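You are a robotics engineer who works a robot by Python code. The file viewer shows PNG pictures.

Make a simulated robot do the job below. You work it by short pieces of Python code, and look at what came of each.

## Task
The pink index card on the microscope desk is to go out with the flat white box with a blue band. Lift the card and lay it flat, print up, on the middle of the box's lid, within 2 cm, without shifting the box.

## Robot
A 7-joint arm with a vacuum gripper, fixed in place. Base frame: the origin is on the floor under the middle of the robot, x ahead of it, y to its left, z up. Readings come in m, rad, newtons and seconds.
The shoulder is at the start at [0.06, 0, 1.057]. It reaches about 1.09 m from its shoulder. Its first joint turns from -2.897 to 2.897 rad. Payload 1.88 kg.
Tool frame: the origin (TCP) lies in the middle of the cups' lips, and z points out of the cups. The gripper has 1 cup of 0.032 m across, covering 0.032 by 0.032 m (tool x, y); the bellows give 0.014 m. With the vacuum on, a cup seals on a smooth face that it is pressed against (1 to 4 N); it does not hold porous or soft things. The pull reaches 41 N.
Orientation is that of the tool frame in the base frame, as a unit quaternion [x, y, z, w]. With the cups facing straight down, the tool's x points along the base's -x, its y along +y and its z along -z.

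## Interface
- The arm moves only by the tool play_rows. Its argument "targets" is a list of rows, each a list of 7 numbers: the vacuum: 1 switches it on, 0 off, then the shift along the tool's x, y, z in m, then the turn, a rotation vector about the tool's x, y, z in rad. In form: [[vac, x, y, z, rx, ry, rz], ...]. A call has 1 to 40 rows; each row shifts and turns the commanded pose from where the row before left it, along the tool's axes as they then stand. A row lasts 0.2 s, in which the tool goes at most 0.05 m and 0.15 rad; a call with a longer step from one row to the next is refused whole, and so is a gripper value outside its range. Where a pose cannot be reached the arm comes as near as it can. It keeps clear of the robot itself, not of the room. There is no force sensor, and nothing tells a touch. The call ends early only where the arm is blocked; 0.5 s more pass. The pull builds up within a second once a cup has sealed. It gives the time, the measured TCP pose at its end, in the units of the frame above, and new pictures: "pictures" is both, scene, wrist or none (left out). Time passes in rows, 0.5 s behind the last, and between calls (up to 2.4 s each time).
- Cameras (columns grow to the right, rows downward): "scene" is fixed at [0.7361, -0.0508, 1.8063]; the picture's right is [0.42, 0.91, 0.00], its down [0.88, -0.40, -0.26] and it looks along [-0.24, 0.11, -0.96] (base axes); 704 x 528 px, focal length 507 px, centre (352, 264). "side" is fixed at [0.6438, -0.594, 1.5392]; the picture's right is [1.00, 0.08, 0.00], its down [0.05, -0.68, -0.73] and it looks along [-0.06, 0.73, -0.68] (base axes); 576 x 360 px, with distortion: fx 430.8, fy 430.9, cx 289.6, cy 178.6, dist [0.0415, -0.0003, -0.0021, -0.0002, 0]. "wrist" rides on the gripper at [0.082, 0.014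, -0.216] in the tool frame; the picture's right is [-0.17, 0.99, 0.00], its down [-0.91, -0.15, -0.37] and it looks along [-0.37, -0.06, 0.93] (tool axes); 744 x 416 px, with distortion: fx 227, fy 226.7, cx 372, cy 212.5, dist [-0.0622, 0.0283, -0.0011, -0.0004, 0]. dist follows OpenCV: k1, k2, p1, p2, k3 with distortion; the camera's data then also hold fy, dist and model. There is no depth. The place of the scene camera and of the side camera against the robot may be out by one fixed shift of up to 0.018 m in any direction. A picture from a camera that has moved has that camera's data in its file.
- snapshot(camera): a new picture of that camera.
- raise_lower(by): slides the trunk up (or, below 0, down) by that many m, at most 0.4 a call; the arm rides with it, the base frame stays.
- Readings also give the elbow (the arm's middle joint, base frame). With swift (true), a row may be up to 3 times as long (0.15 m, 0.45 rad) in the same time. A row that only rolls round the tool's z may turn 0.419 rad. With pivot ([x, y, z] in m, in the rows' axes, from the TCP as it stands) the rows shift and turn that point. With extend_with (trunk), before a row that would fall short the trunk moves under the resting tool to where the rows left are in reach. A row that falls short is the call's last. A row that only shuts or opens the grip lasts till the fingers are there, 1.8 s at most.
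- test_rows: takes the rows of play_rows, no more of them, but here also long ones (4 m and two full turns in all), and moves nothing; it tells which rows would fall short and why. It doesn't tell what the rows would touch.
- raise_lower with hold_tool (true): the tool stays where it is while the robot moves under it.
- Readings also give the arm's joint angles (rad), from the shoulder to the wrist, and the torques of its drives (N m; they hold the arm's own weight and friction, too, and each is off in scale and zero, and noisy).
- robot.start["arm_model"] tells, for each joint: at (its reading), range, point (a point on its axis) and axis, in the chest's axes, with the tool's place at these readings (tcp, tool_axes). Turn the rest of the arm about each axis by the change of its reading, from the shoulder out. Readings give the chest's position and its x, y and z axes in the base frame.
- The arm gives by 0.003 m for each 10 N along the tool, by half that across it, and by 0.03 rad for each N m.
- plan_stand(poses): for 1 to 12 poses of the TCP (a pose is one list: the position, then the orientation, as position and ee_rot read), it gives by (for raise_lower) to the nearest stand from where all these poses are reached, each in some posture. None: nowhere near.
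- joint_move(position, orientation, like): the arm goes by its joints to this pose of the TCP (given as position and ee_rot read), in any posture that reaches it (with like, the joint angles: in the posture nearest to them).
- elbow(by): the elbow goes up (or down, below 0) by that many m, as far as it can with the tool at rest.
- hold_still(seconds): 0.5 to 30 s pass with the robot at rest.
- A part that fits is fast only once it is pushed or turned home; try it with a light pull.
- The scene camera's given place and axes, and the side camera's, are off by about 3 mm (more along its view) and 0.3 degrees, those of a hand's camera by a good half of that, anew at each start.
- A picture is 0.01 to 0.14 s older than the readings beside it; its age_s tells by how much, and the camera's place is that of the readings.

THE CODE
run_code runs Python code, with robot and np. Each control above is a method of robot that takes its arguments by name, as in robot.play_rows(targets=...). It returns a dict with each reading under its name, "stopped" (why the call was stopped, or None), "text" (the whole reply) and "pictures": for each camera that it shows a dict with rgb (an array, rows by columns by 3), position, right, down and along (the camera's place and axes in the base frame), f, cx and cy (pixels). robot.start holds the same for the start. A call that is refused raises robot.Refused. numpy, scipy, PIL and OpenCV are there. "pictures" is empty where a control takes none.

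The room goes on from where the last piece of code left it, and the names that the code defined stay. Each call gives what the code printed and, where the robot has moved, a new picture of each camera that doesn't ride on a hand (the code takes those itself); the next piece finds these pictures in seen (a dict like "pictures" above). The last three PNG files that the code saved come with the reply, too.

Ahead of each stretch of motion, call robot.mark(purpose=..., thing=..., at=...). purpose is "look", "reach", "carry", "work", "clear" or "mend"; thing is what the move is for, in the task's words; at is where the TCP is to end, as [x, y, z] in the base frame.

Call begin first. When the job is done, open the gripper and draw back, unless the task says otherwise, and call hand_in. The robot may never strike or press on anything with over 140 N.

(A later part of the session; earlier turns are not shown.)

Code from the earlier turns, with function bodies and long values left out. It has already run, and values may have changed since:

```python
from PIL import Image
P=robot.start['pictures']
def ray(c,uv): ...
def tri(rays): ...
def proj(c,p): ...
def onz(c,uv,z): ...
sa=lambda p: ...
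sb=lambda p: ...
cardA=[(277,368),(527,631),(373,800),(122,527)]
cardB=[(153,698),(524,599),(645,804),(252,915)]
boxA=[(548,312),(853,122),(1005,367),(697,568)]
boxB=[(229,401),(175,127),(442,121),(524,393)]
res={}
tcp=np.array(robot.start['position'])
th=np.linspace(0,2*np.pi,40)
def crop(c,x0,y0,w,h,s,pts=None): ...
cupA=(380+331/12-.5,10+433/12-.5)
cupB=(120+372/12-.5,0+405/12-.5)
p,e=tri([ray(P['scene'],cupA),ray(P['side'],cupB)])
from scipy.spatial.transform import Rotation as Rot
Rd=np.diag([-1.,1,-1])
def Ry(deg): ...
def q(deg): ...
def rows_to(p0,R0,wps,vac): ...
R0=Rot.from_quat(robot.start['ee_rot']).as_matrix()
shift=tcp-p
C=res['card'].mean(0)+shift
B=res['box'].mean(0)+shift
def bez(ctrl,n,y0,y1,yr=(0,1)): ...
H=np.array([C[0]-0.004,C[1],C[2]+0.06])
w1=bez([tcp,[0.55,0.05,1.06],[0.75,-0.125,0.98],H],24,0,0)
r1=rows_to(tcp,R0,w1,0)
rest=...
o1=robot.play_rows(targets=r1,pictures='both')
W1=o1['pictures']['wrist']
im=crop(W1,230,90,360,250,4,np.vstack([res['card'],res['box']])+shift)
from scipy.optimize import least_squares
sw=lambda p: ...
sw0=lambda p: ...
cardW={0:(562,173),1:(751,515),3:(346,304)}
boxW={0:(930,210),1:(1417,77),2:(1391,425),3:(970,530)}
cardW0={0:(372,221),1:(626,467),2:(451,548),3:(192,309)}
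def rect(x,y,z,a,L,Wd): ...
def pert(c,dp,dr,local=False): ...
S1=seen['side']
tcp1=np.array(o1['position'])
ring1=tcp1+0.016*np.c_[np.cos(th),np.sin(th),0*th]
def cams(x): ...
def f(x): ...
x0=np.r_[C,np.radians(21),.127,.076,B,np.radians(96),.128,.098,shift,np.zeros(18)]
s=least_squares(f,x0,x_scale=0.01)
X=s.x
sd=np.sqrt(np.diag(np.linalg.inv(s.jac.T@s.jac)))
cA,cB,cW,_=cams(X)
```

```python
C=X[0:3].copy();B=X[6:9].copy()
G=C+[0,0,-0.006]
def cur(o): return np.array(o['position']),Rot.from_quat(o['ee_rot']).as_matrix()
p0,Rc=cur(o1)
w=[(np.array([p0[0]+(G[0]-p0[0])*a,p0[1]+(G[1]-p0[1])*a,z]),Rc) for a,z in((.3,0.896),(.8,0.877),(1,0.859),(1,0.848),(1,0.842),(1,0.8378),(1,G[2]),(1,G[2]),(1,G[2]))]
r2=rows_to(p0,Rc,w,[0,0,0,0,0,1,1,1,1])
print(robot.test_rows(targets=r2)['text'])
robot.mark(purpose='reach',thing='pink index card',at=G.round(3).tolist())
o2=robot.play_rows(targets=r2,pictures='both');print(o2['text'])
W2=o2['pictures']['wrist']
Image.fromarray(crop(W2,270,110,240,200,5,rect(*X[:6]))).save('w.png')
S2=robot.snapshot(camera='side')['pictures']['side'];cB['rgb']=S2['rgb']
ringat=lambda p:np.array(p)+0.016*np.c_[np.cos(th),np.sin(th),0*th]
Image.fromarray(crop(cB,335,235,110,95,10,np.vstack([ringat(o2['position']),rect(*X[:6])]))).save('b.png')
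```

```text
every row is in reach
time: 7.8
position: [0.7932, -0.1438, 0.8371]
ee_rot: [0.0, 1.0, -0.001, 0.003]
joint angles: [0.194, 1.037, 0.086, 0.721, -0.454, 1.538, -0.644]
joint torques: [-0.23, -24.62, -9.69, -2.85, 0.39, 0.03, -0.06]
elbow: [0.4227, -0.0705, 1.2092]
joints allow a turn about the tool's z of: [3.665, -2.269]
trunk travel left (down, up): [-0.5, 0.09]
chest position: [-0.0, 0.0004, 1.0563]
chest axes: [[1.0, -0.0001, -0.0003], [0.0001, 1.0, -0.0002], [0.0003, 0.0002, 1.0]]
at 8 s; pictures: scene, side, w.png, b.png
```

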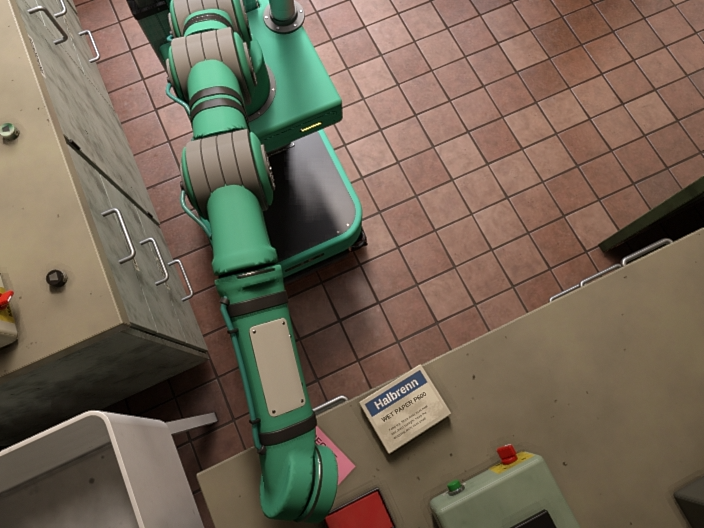

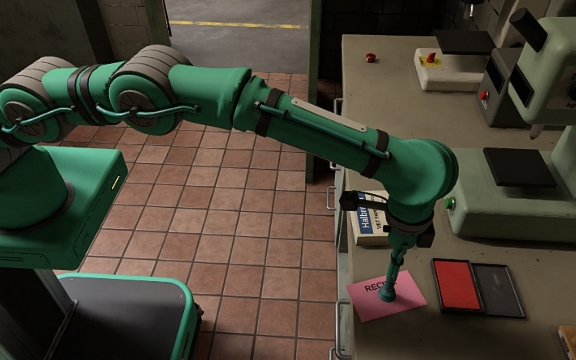

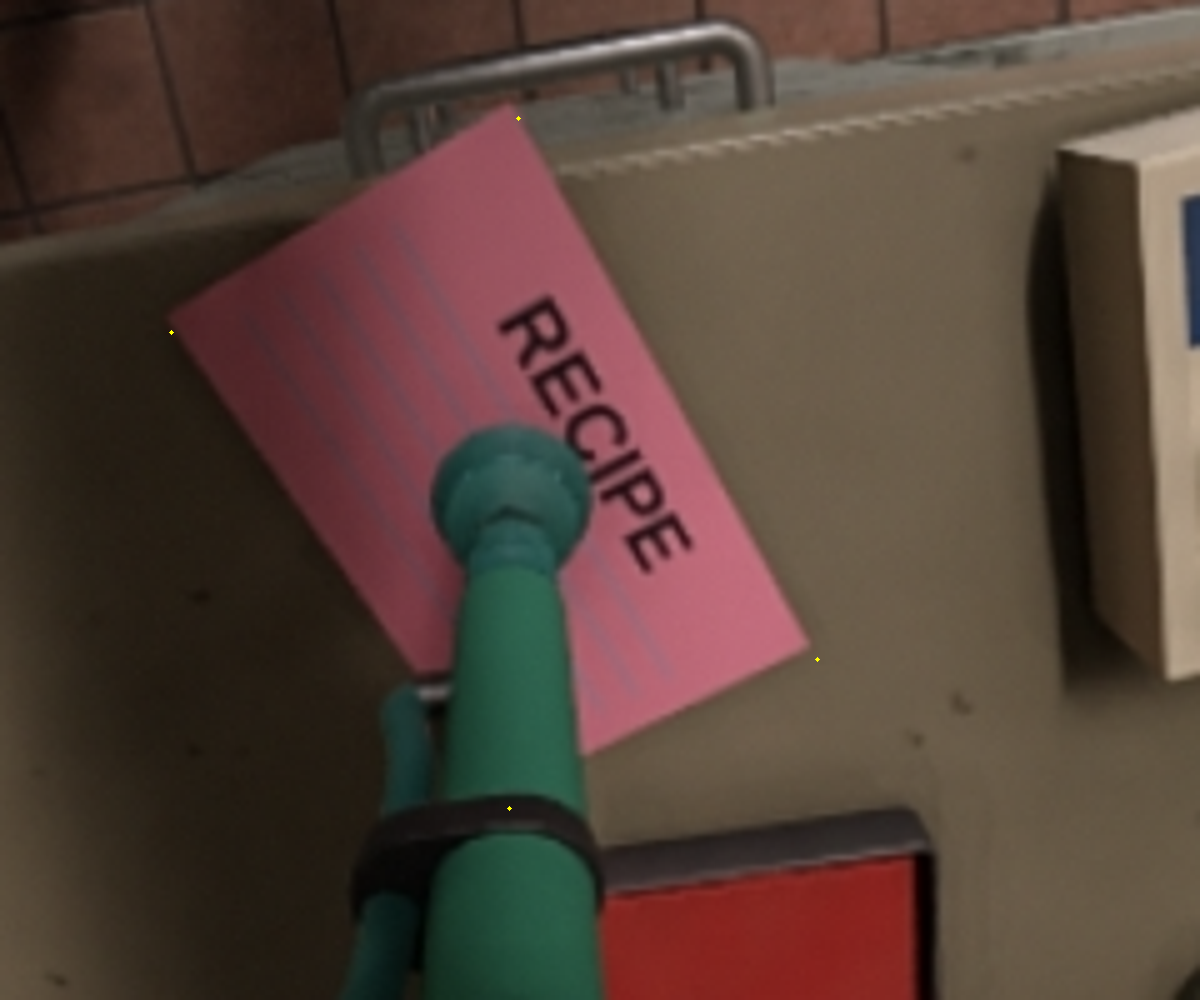

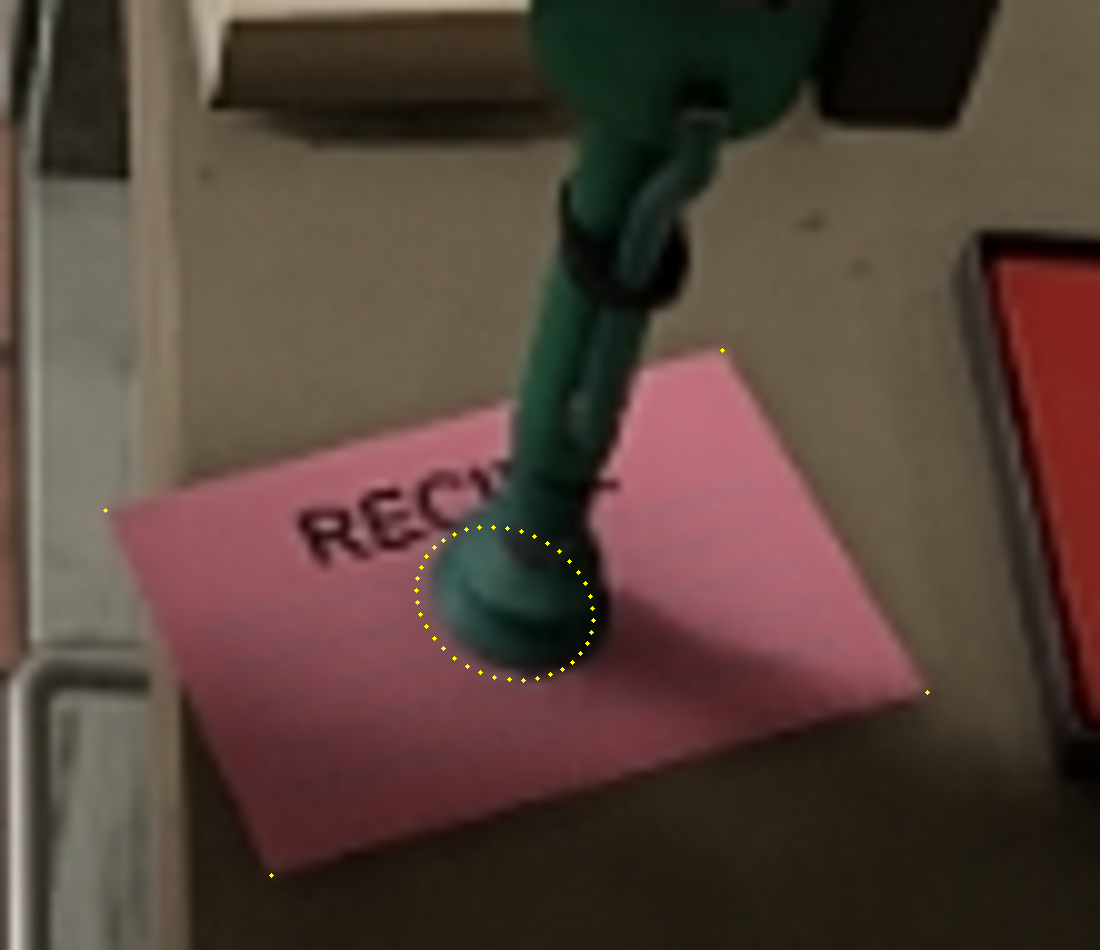

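```python
robot.mark(purpose='carry',thing='pink index card',at=B.round(3).tolist())
r3=[[1,0,0,-d,0,0,0] for d in (0.005,0.010,0.016,0.016,0.010)]
o3=robot.play_rows(targets=r3,pictures='both');print(o3['text'])
W3=o3['pictures']['wrist']
Image.fromarray(crop(W3,270,110,240,200,5)).save('w.png')
S3=robot.snapshot(camera='side')['pictures']['side'];cB['rgb']=S3['rgb']
Image.fromarray(crop(cB,335,225,110,105,10,np.vstack([ringat(o3['position']),rect(*X[:6])]))).save('b.png')
```

```text
time: 9.3
position: [0.7935, -0.1447, 0.8907]
ee_rot: [0.0, 1.0, -0.001, -0.001]
joint angles: [0.195, 1.042, 0.017, 0.67, -0.517, 1.695, -0.71]
joint torques: [-0.09, -31.44, -12.8, -4.22, 0.26, -0.05, 0.0]
elbow: [0.4145, -0.0707, 1.2187]
joints allow a turn about the tool's z of: [3.665, -2.269]
trunk travel left (down, up): [-0.5, 0.09]
chest position: [0.0019, -0.0003, 1.0573]
chest axes: [[1.0, 0.0, -0.0008], [0.0, 1.0, -0.0001], [0.0008, 0.0001, 1.0]]
at 9 s; pictures: scene, side, w.png, b.png
```

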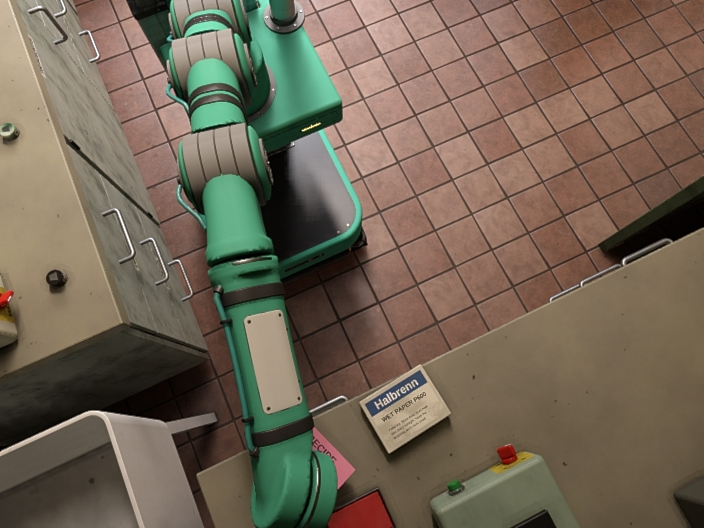

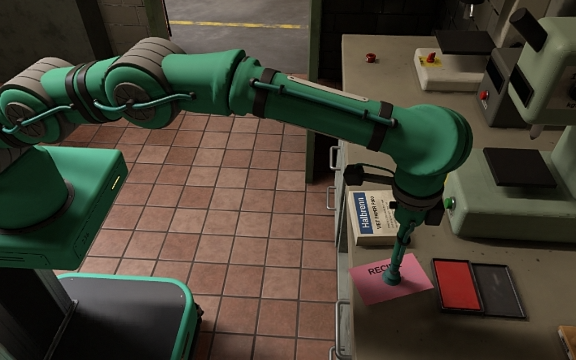

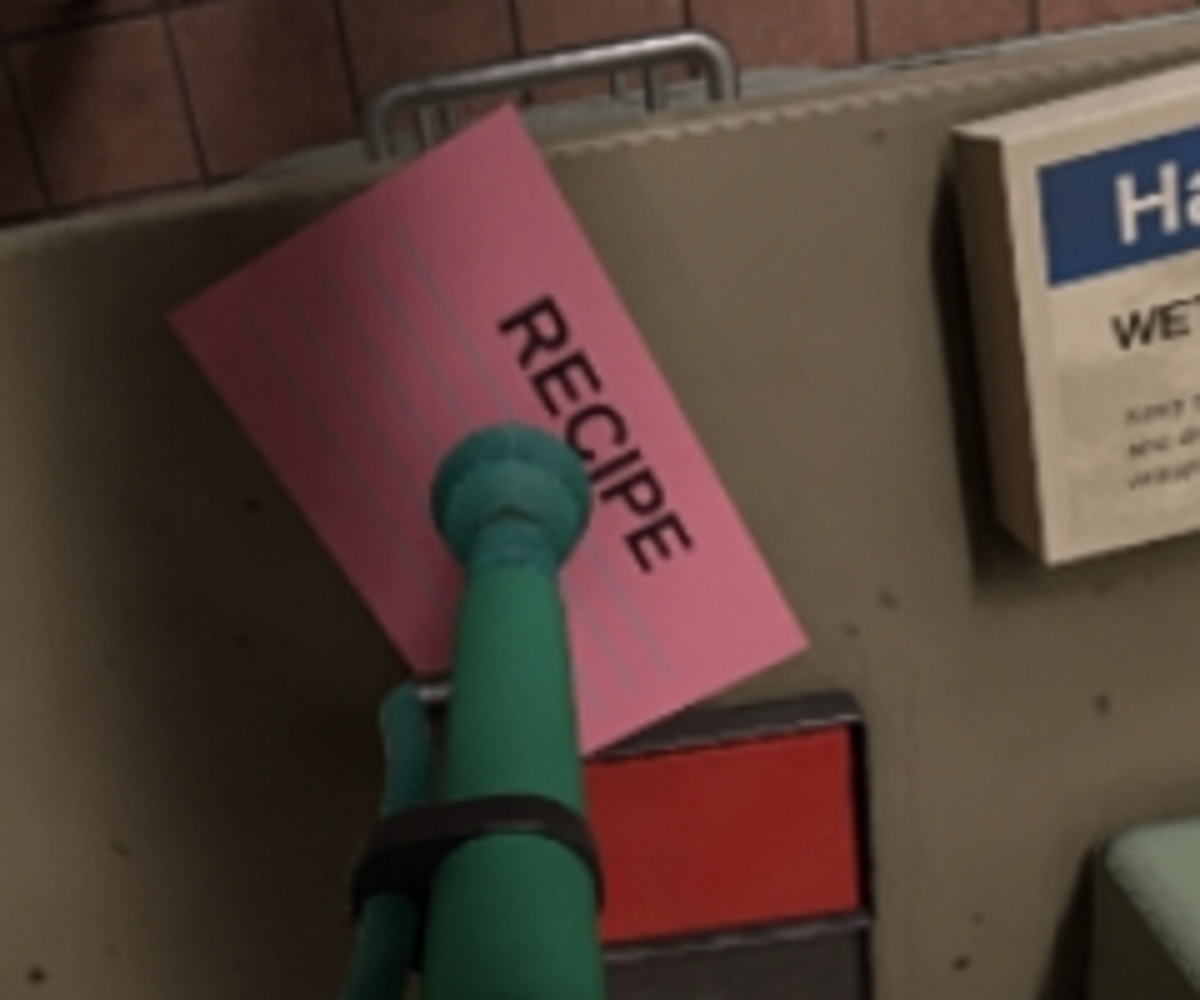

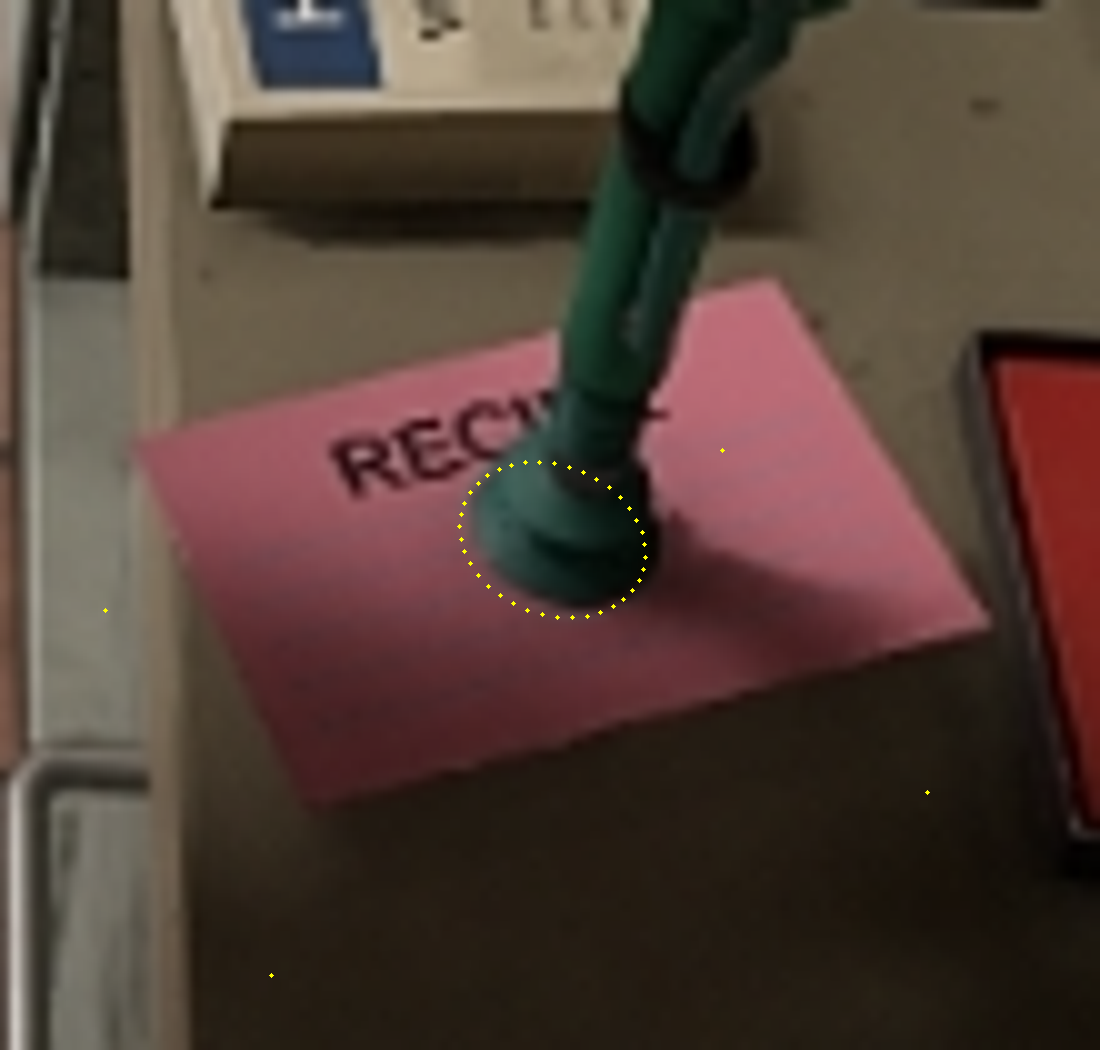

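```python
dyaw=np.degrees(X[9]-X[3])
off=C[:2]-np.array(o2['position'][:2]);offr=Ry(dyaw)[:2,:2]@np.linalg.inv(Rd[:2,:2])@off
T=np.r_[B[:2]-offr,o2['position'][2]+B[2]-C[2]];print(dyaw,off,offr,T)
p0,Rc=cur(o3)
w=bez([p0,p0+[-0.004,0.03,0.035],T+[0,-0.02,0.07],T+[0,0,0.016]],14,0,dyaw)
r4=rows_to(p0,Rc,w,1)
print(max(np.linalg.norm(r[1:4]) for r in r4),max(np.linalg.norm(r[4:]) for r in r4))
t=robot.test_rows(targets=r4)['text'];print(t)
if t.startswith('every'):
    robot.mark(purpose='carry',thing='pink index card',at=T.round(3).tolist())
    o4=robot.play_rows(targets=r4,pictures='both');print(o4['text'])
    W4=o4['pictures']['wrist']
    Image.fromarray(crop(pert(W4,X[27:30],X[30:33],True),260,110,240,200,5,rect(*X[6:12]))).save('w.png')
    S4=robot.snapshot(camera='side')['pictures']['side'];cB['rgb']=S4['rgb']
    Image.fromarray(crop(cB,325,165,110,105,10,np.vstack([ringat(o4['position']),rect(*X[6:12])]))).save('b.png')
```

```text
75.45337617785364 [ 0.     -0.0015] [ 0.0015 -0.0004] [0.785  0.0354 0.8647]
0.02132878147107172 0.1401376366787263
every row is in reach
time: 12.4
position: [0.7845, 0.0363, 0.8801]
ee_rot: [-0.611, 0.792, -0.002, 0.003]
joint angles: [-0.049, 0.913, 0.073, 0.864, -0.447, 1.529, -1.712]
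joint torques: [0.27, -29.58, -12.43, -4.15, 0.22, -0.05, -0.01]
elbow: [0.4036, 0.016, 1.2558]
joints allow a turn about the tool's z of: [4.712, -1.222]
trunk travel left (down, up): [-0.5, 0.09]
chest position: [0.0017, 0.0001, 1.0573]
chest axes: [[1.0, 0.0, -0.0007], [0.0, 1.0, -0.0005], [0.0007, 0.0005, 1.0]]
at 12 s; pictures: scene, side, w.png, b.png
```

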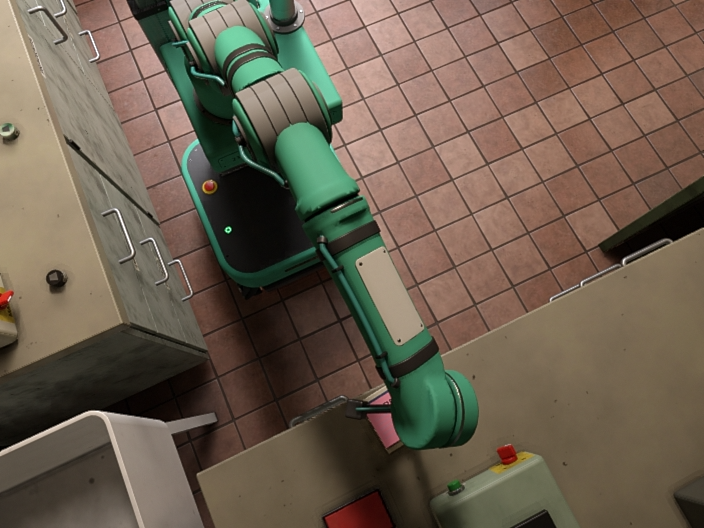

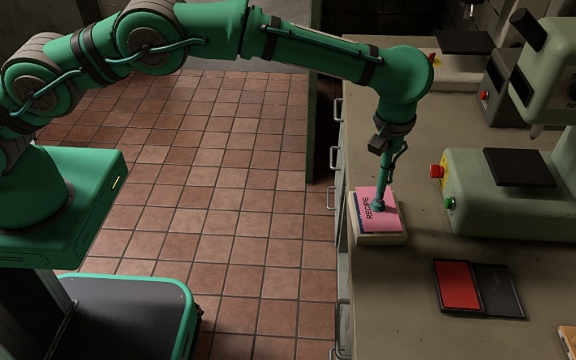

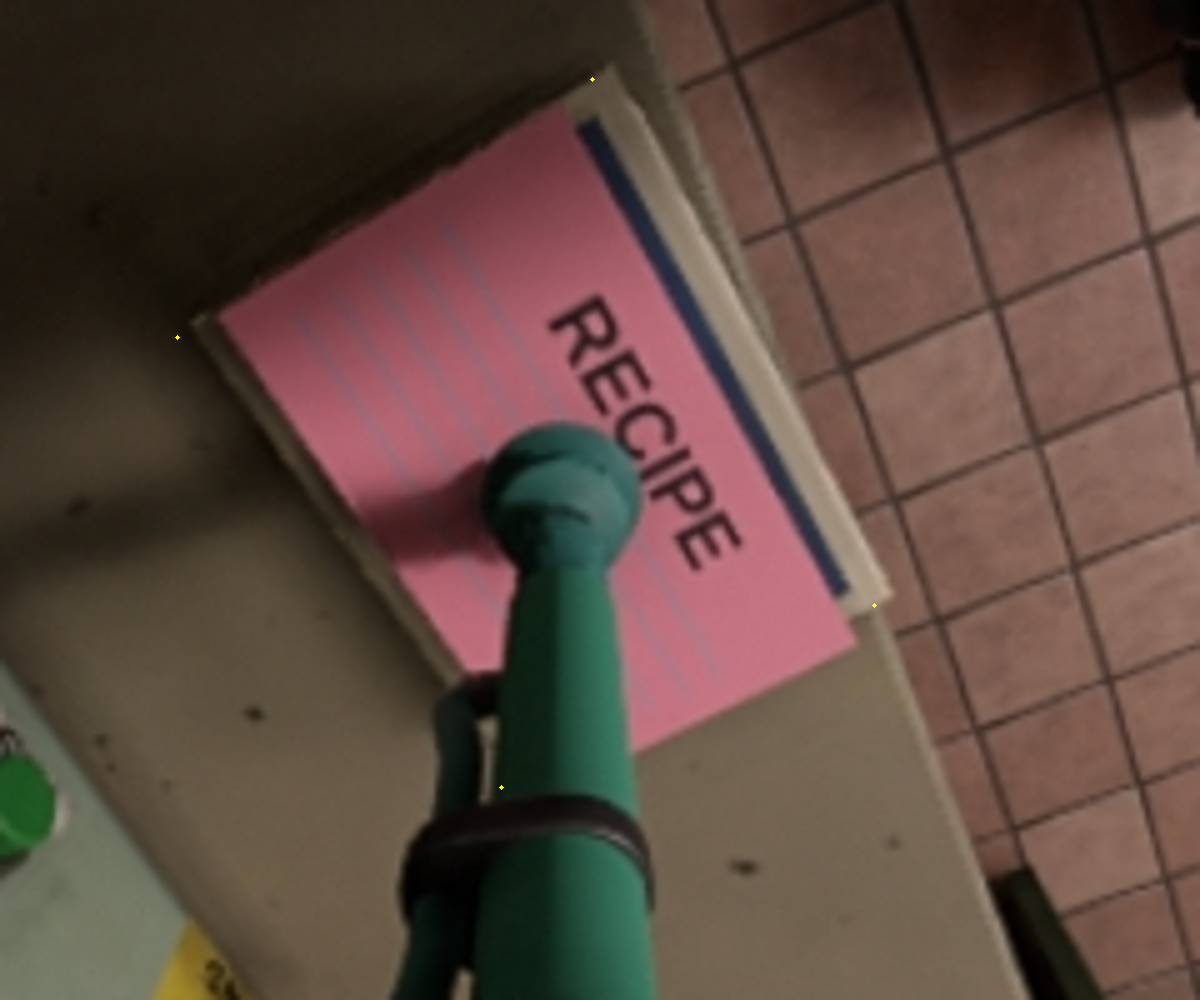

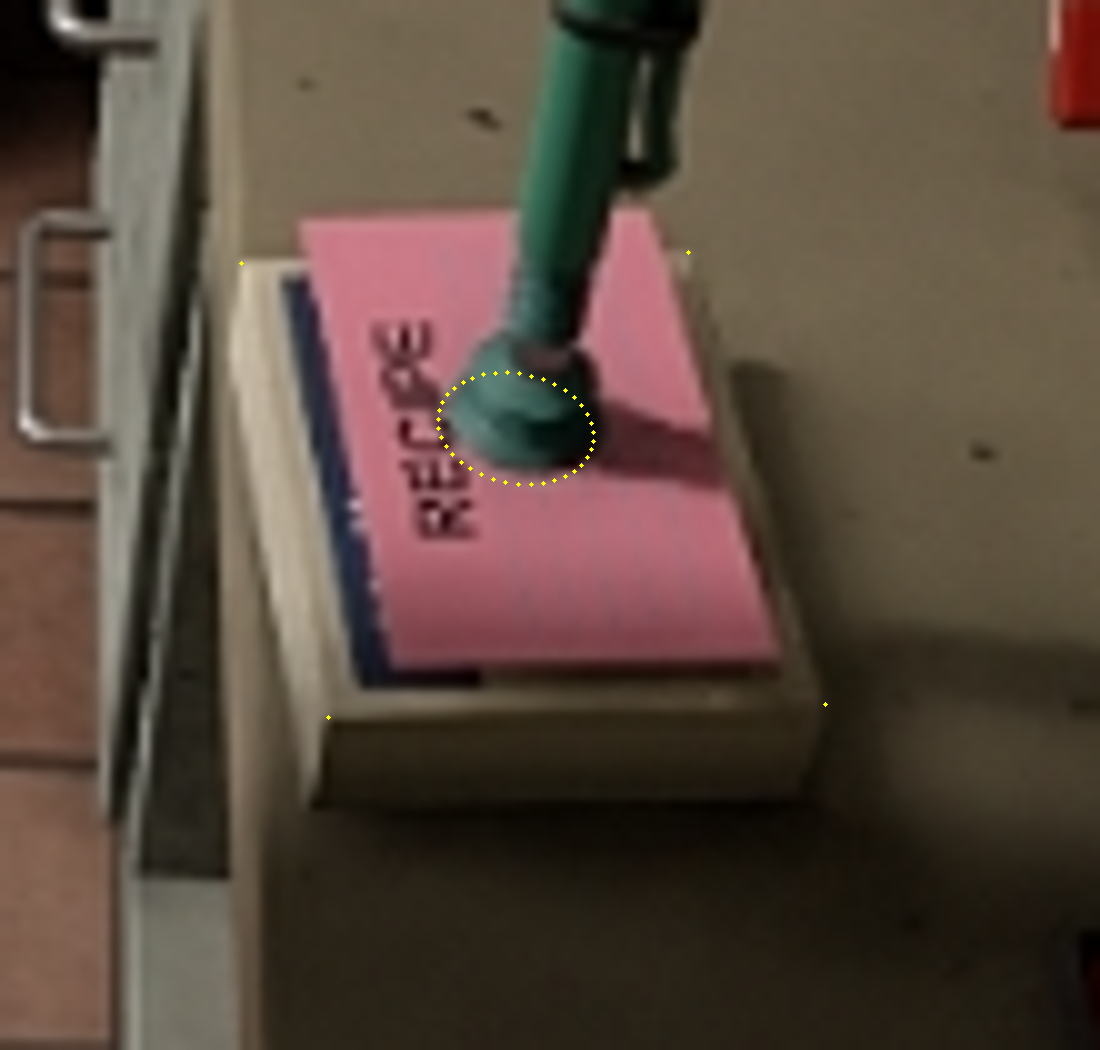

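```python
s4=lambda p:(260+p[0]/5-.5,110+p[1]/5-.5)
s4b=lambda p:(325+p[0]/10-.5,165+p[1]/10-.5)
w4=pert(W4,X[27:30],X[30:33],True)
def fit(cam,pts,L,Wd,g):
    s=least_squares(lambda x:np.concatenate([proj(cam,rect(*x,L,Wd)[i])[0]-p for i,p in pts.items()]),g,x_scale=.01);return s.x,np.abs(s.fun).max()
cw=fit(w4,{0:s4((562,102)),1:s4((858,644)),3:s4((218,316))},X[4],X[5],np.r_[B+[0,0,.015],X[9]])
bw=fit(w4,{0:s4((607,67)),1:s4((891,593)),3:s4((193,322))},X[10],X[11],np.r_[B,X[9]])
print(cw,bw,cw[0]-bw[0])
for dz in (0.014,0.016,0.018):
    cs=np.mean([onz(cB,s4b(p),B[2]+dz) for p in((394,667),(299,219),(648,208),(782,658))],0);print(dz,cs-B)
```

```text
(array([0.7822, 0.0339, 0.8822, 1.6778]), np.float64(0.18233575482153697)) (array([0.7824, 0.034 , 0.8669, 1.6799]), np.float64(0.49232935673839506)) [-0.0002 -0.0001  0.0153 -0.0021]
0.014 [0.0002 0.     0.014 ]
0.016 [-0.0002 -0.0019  0.016 ]
0.018 [-0.0006 -0.0038  0.018 ]
at 12 s; pictures: none, as the robot has not moved
```

```python
p0,Rc=cur(o4)
w=[(p0+[0,0,-d],Rc) for d in (0.005,0.011,0.0145,0.0165)]
robot.mark(purpose='carry',thing='pink index card',at=w[-1][0].round(3).tolist())
o5=robot.play_rows(targets=rows_to(p0,Rc,w,1),pictures='both');print(o5['text'])
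W5=o5['pictures']['wrist']
Image.fromarray(crop(W5,260,110,240,200,5)).save('w.png')
S5=robot.snapshot(camera='side')['pictures']['side'];cB['rgb']=S5['rgb']
Image.fromarray(crop(cB,325,165,110,105,10,rect(*X[6:12]))).save('b.png')
```

```text
time: 13.4
position: [0.7852, 0.0354, 0.8684]
ee_rot: [-0.61, 0.792, -0.002, 0.004]
joint angles: [-0.049, 0.916, 0.086, 0.869, -0.433, 1.496, -1.7]
joint torques: [0.74, -23.26, -8.48, -2.03, 0.12, -0.02, -0.06]
elbow: [0.4023, 0.0184, 1.2497]
joints allow a turn about the tool's z of: [4.712, -1.222]
trunk travel left (down, up): [-0.5, 0.09]
chest position: [-0.0, 0.0006, 1.0565]
chest axes: [[1.0, -0.0001, -0.0003], [0.0001, 1.0, -0.0004], [0.0003, 0.0004, 1.0]]
at 13 s; pictures: scene, side, w.png, b.png
```

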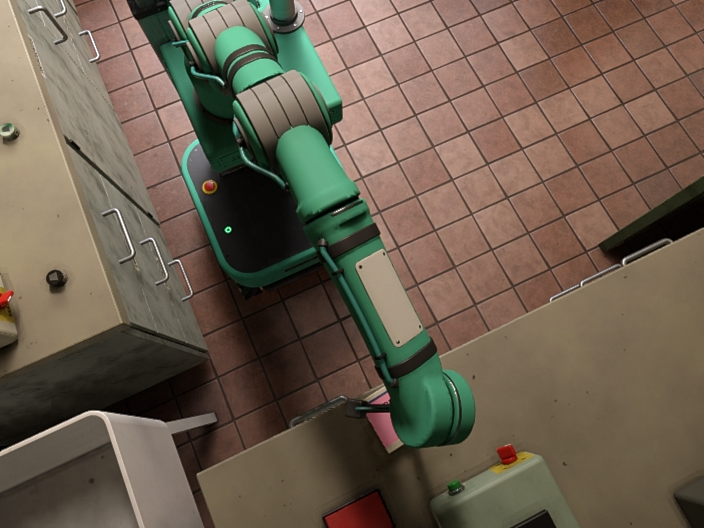

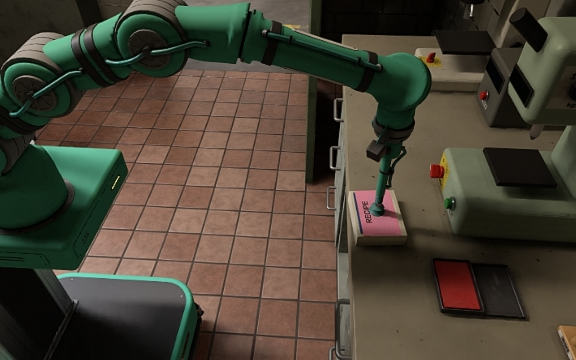

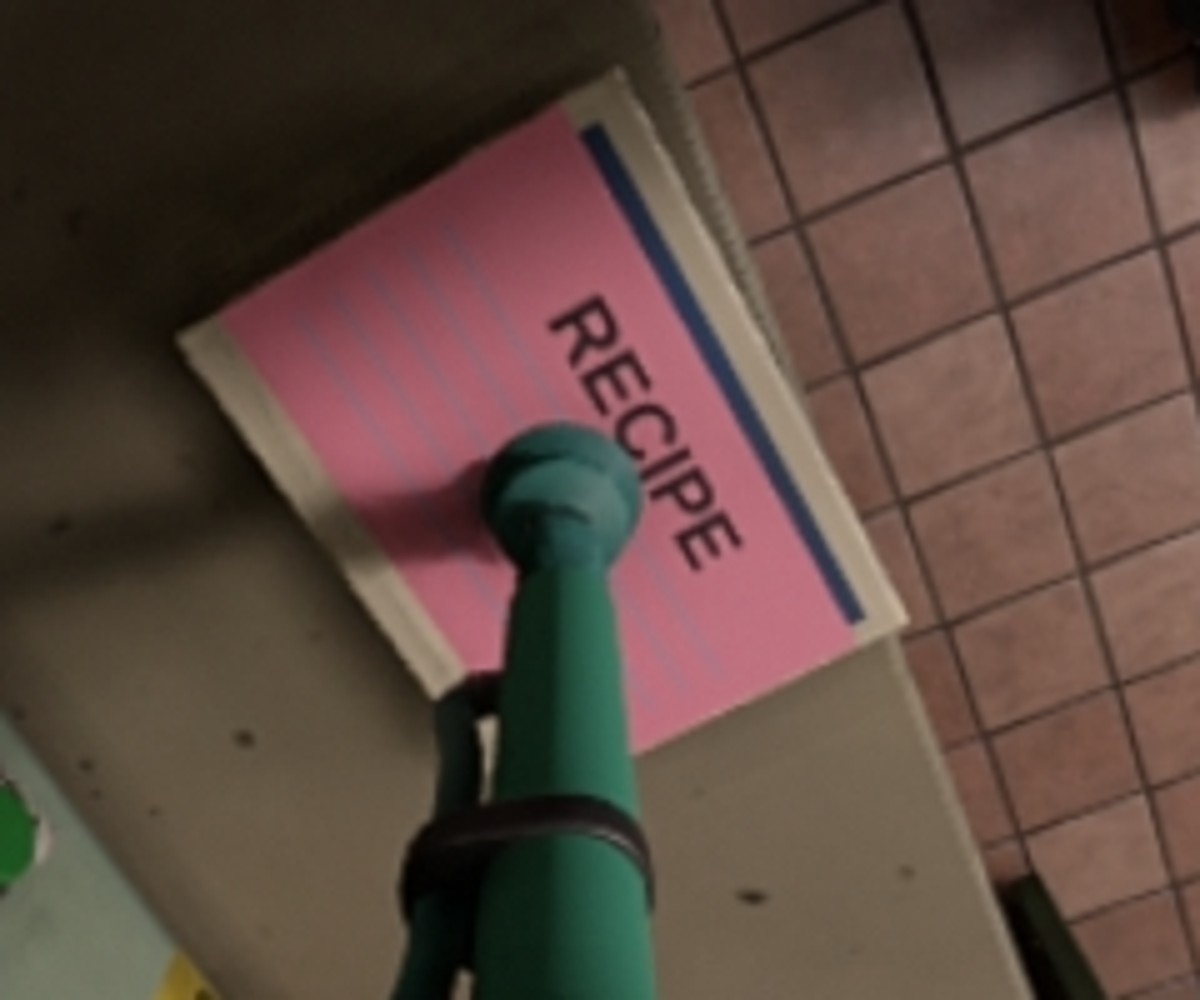

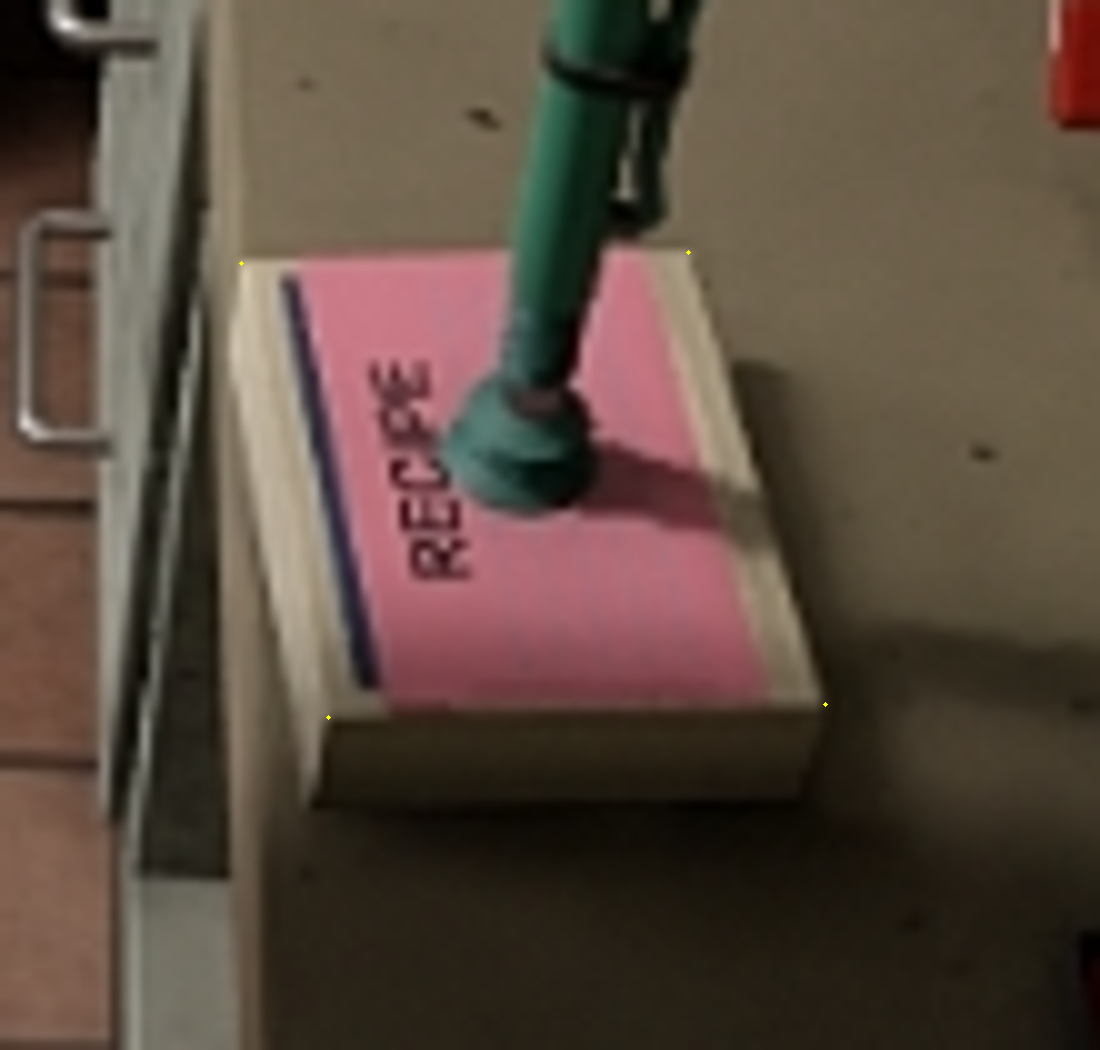

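```python
p0,Rc=cur(o5)
E=p0+[-0.15,0,0.14]
w=[(p0,Rc)]*4+[(p0+[0,0,0.006],Rc),(p0+[0,0,0.016],Rc)]+[(p,Rc) for p in (p0+[0,0,0.033],p0+[-0.010,0,0.058],p0+[-0.035,0,0.086],p0+[-0.07,0,0.11],p0+[-0.108,0,0.127],p0+[-0.136,0,0.136],E)]
r6=rows_to(p0,Rc,w,0)
t=robot.test_rows(targets=r6)['text'];print(t)
if t.startswith('every'):
    robot.mark(purpose='clear',thing='pink index card',at=E.round(3).tolist())
    o6=robot.play_rows(targets=r6,pictures='both');print(o6['text'])
    W6=o6['pictures']['wrist']
    Image.fromarray(W6['rgb']).resize((1488,832),Image.BICUBIC).save('w.png')
    S6=robot.snapshot(camera='side')['pictures']['side'];cB['rgb']=S6['rgb']
    Image.fromarray(crop(cB,325,165,110,105,10,rect(*X[6:12]))).save('b.png')
    cA['rgb']=o6['pictures']['scene']['rgb']
    Image.fromarray(crop(cA,345,350,120,115,9,rect(*X[6:12]))).save('a.png')
```

```text
every row is in reach
time: 17.1
position: [0.6342, 0.0345, 1.0055]
ee_rot: [-0.61, 0.792, 0.001, 0.002]
joint angles: [-0.058, 0.342, 0.171, 1.382, -0.421, 1.475, -1.684]
joint torques: [0.25, -27.89, -16.58, -7.43, 0.07, 0.05, -0.07]
elbow: [0.257, 0.0128, 1.399]
joints allow a turn about the tool's z of: [4.712, -1.222]
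trunk travel left (down, up): [-0.5, 0.09]
chest position: [0.0005, 0.0006, 1.0563]
chest axes: [[1.0, 0.0, -0.0007], [0.0, 1.0, -0.0004], [0.0007, 0.0004, 1.0]]
at 17 s; pictures: scene, side, w.png, b.png, a.png
```

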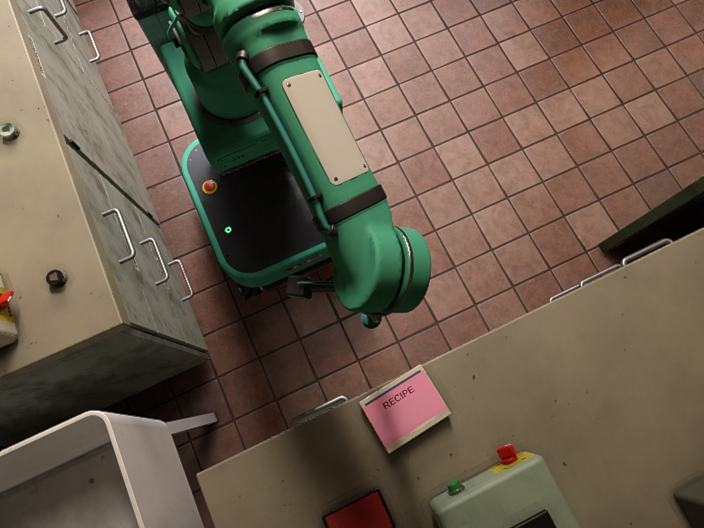

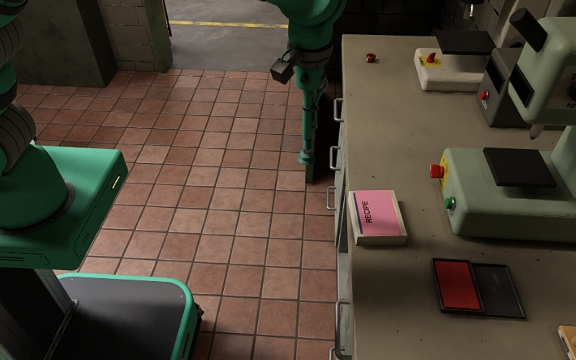

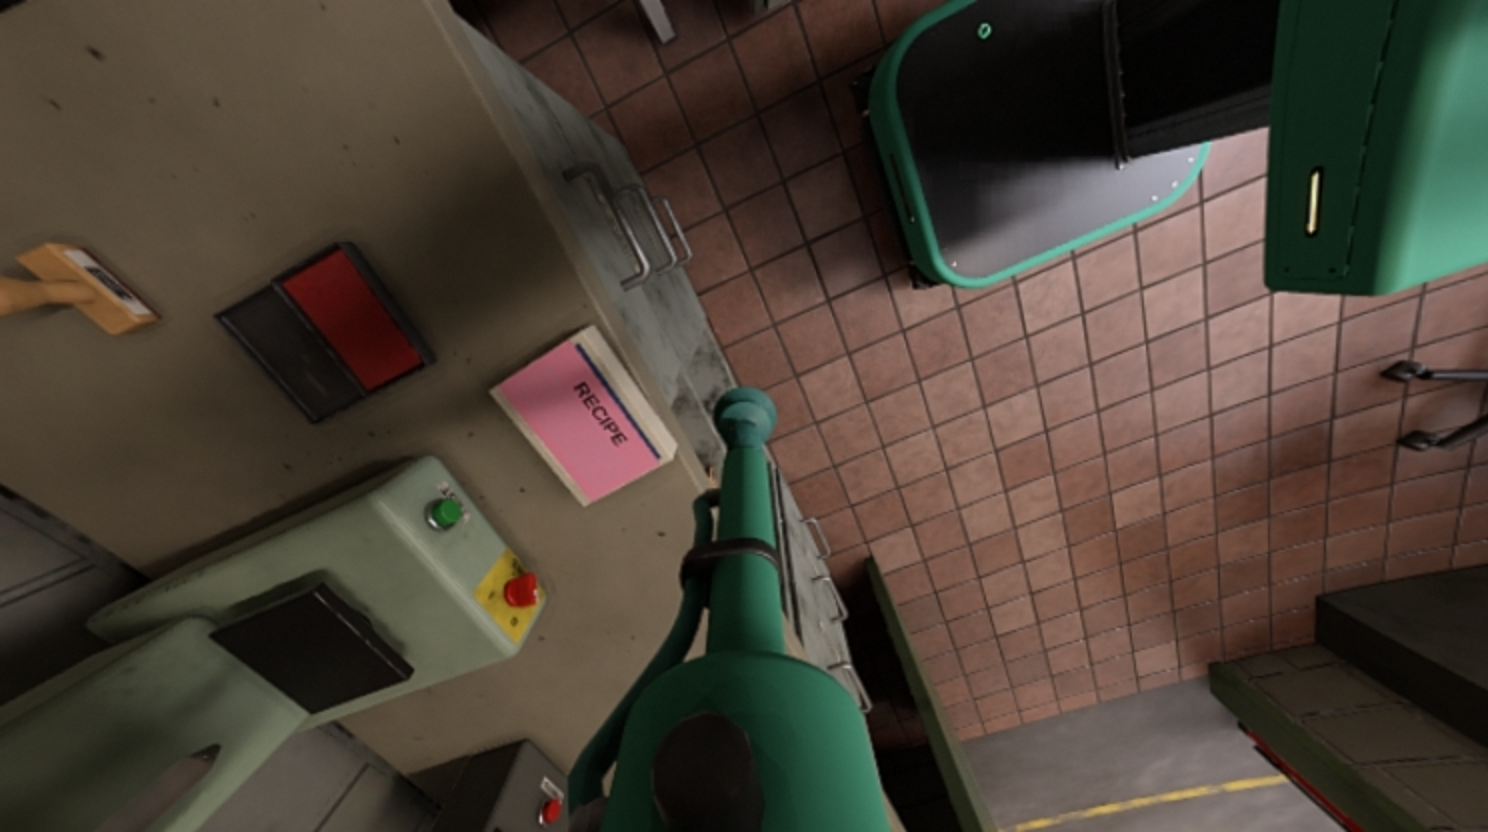

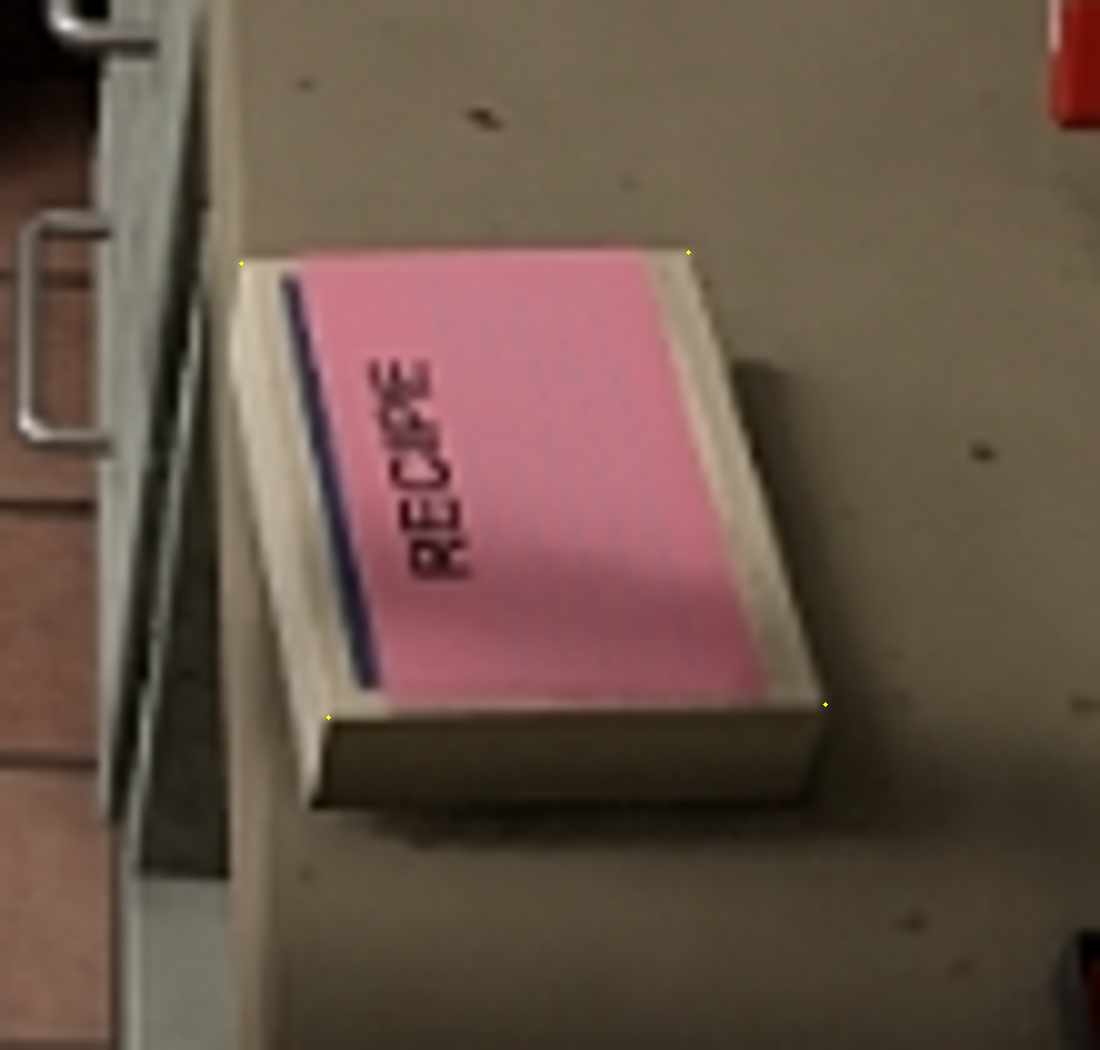

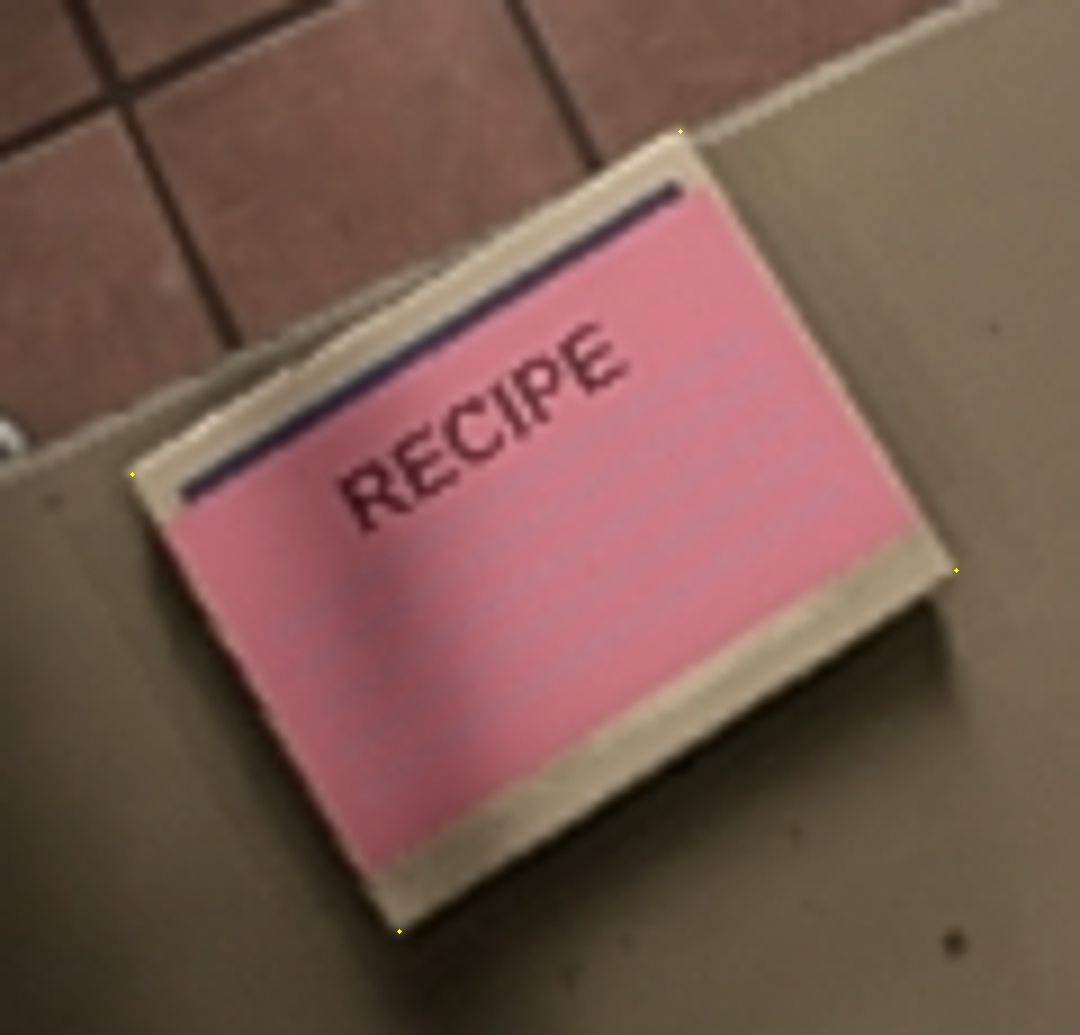

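Request:
hand_in()

```text
Handed in.
```

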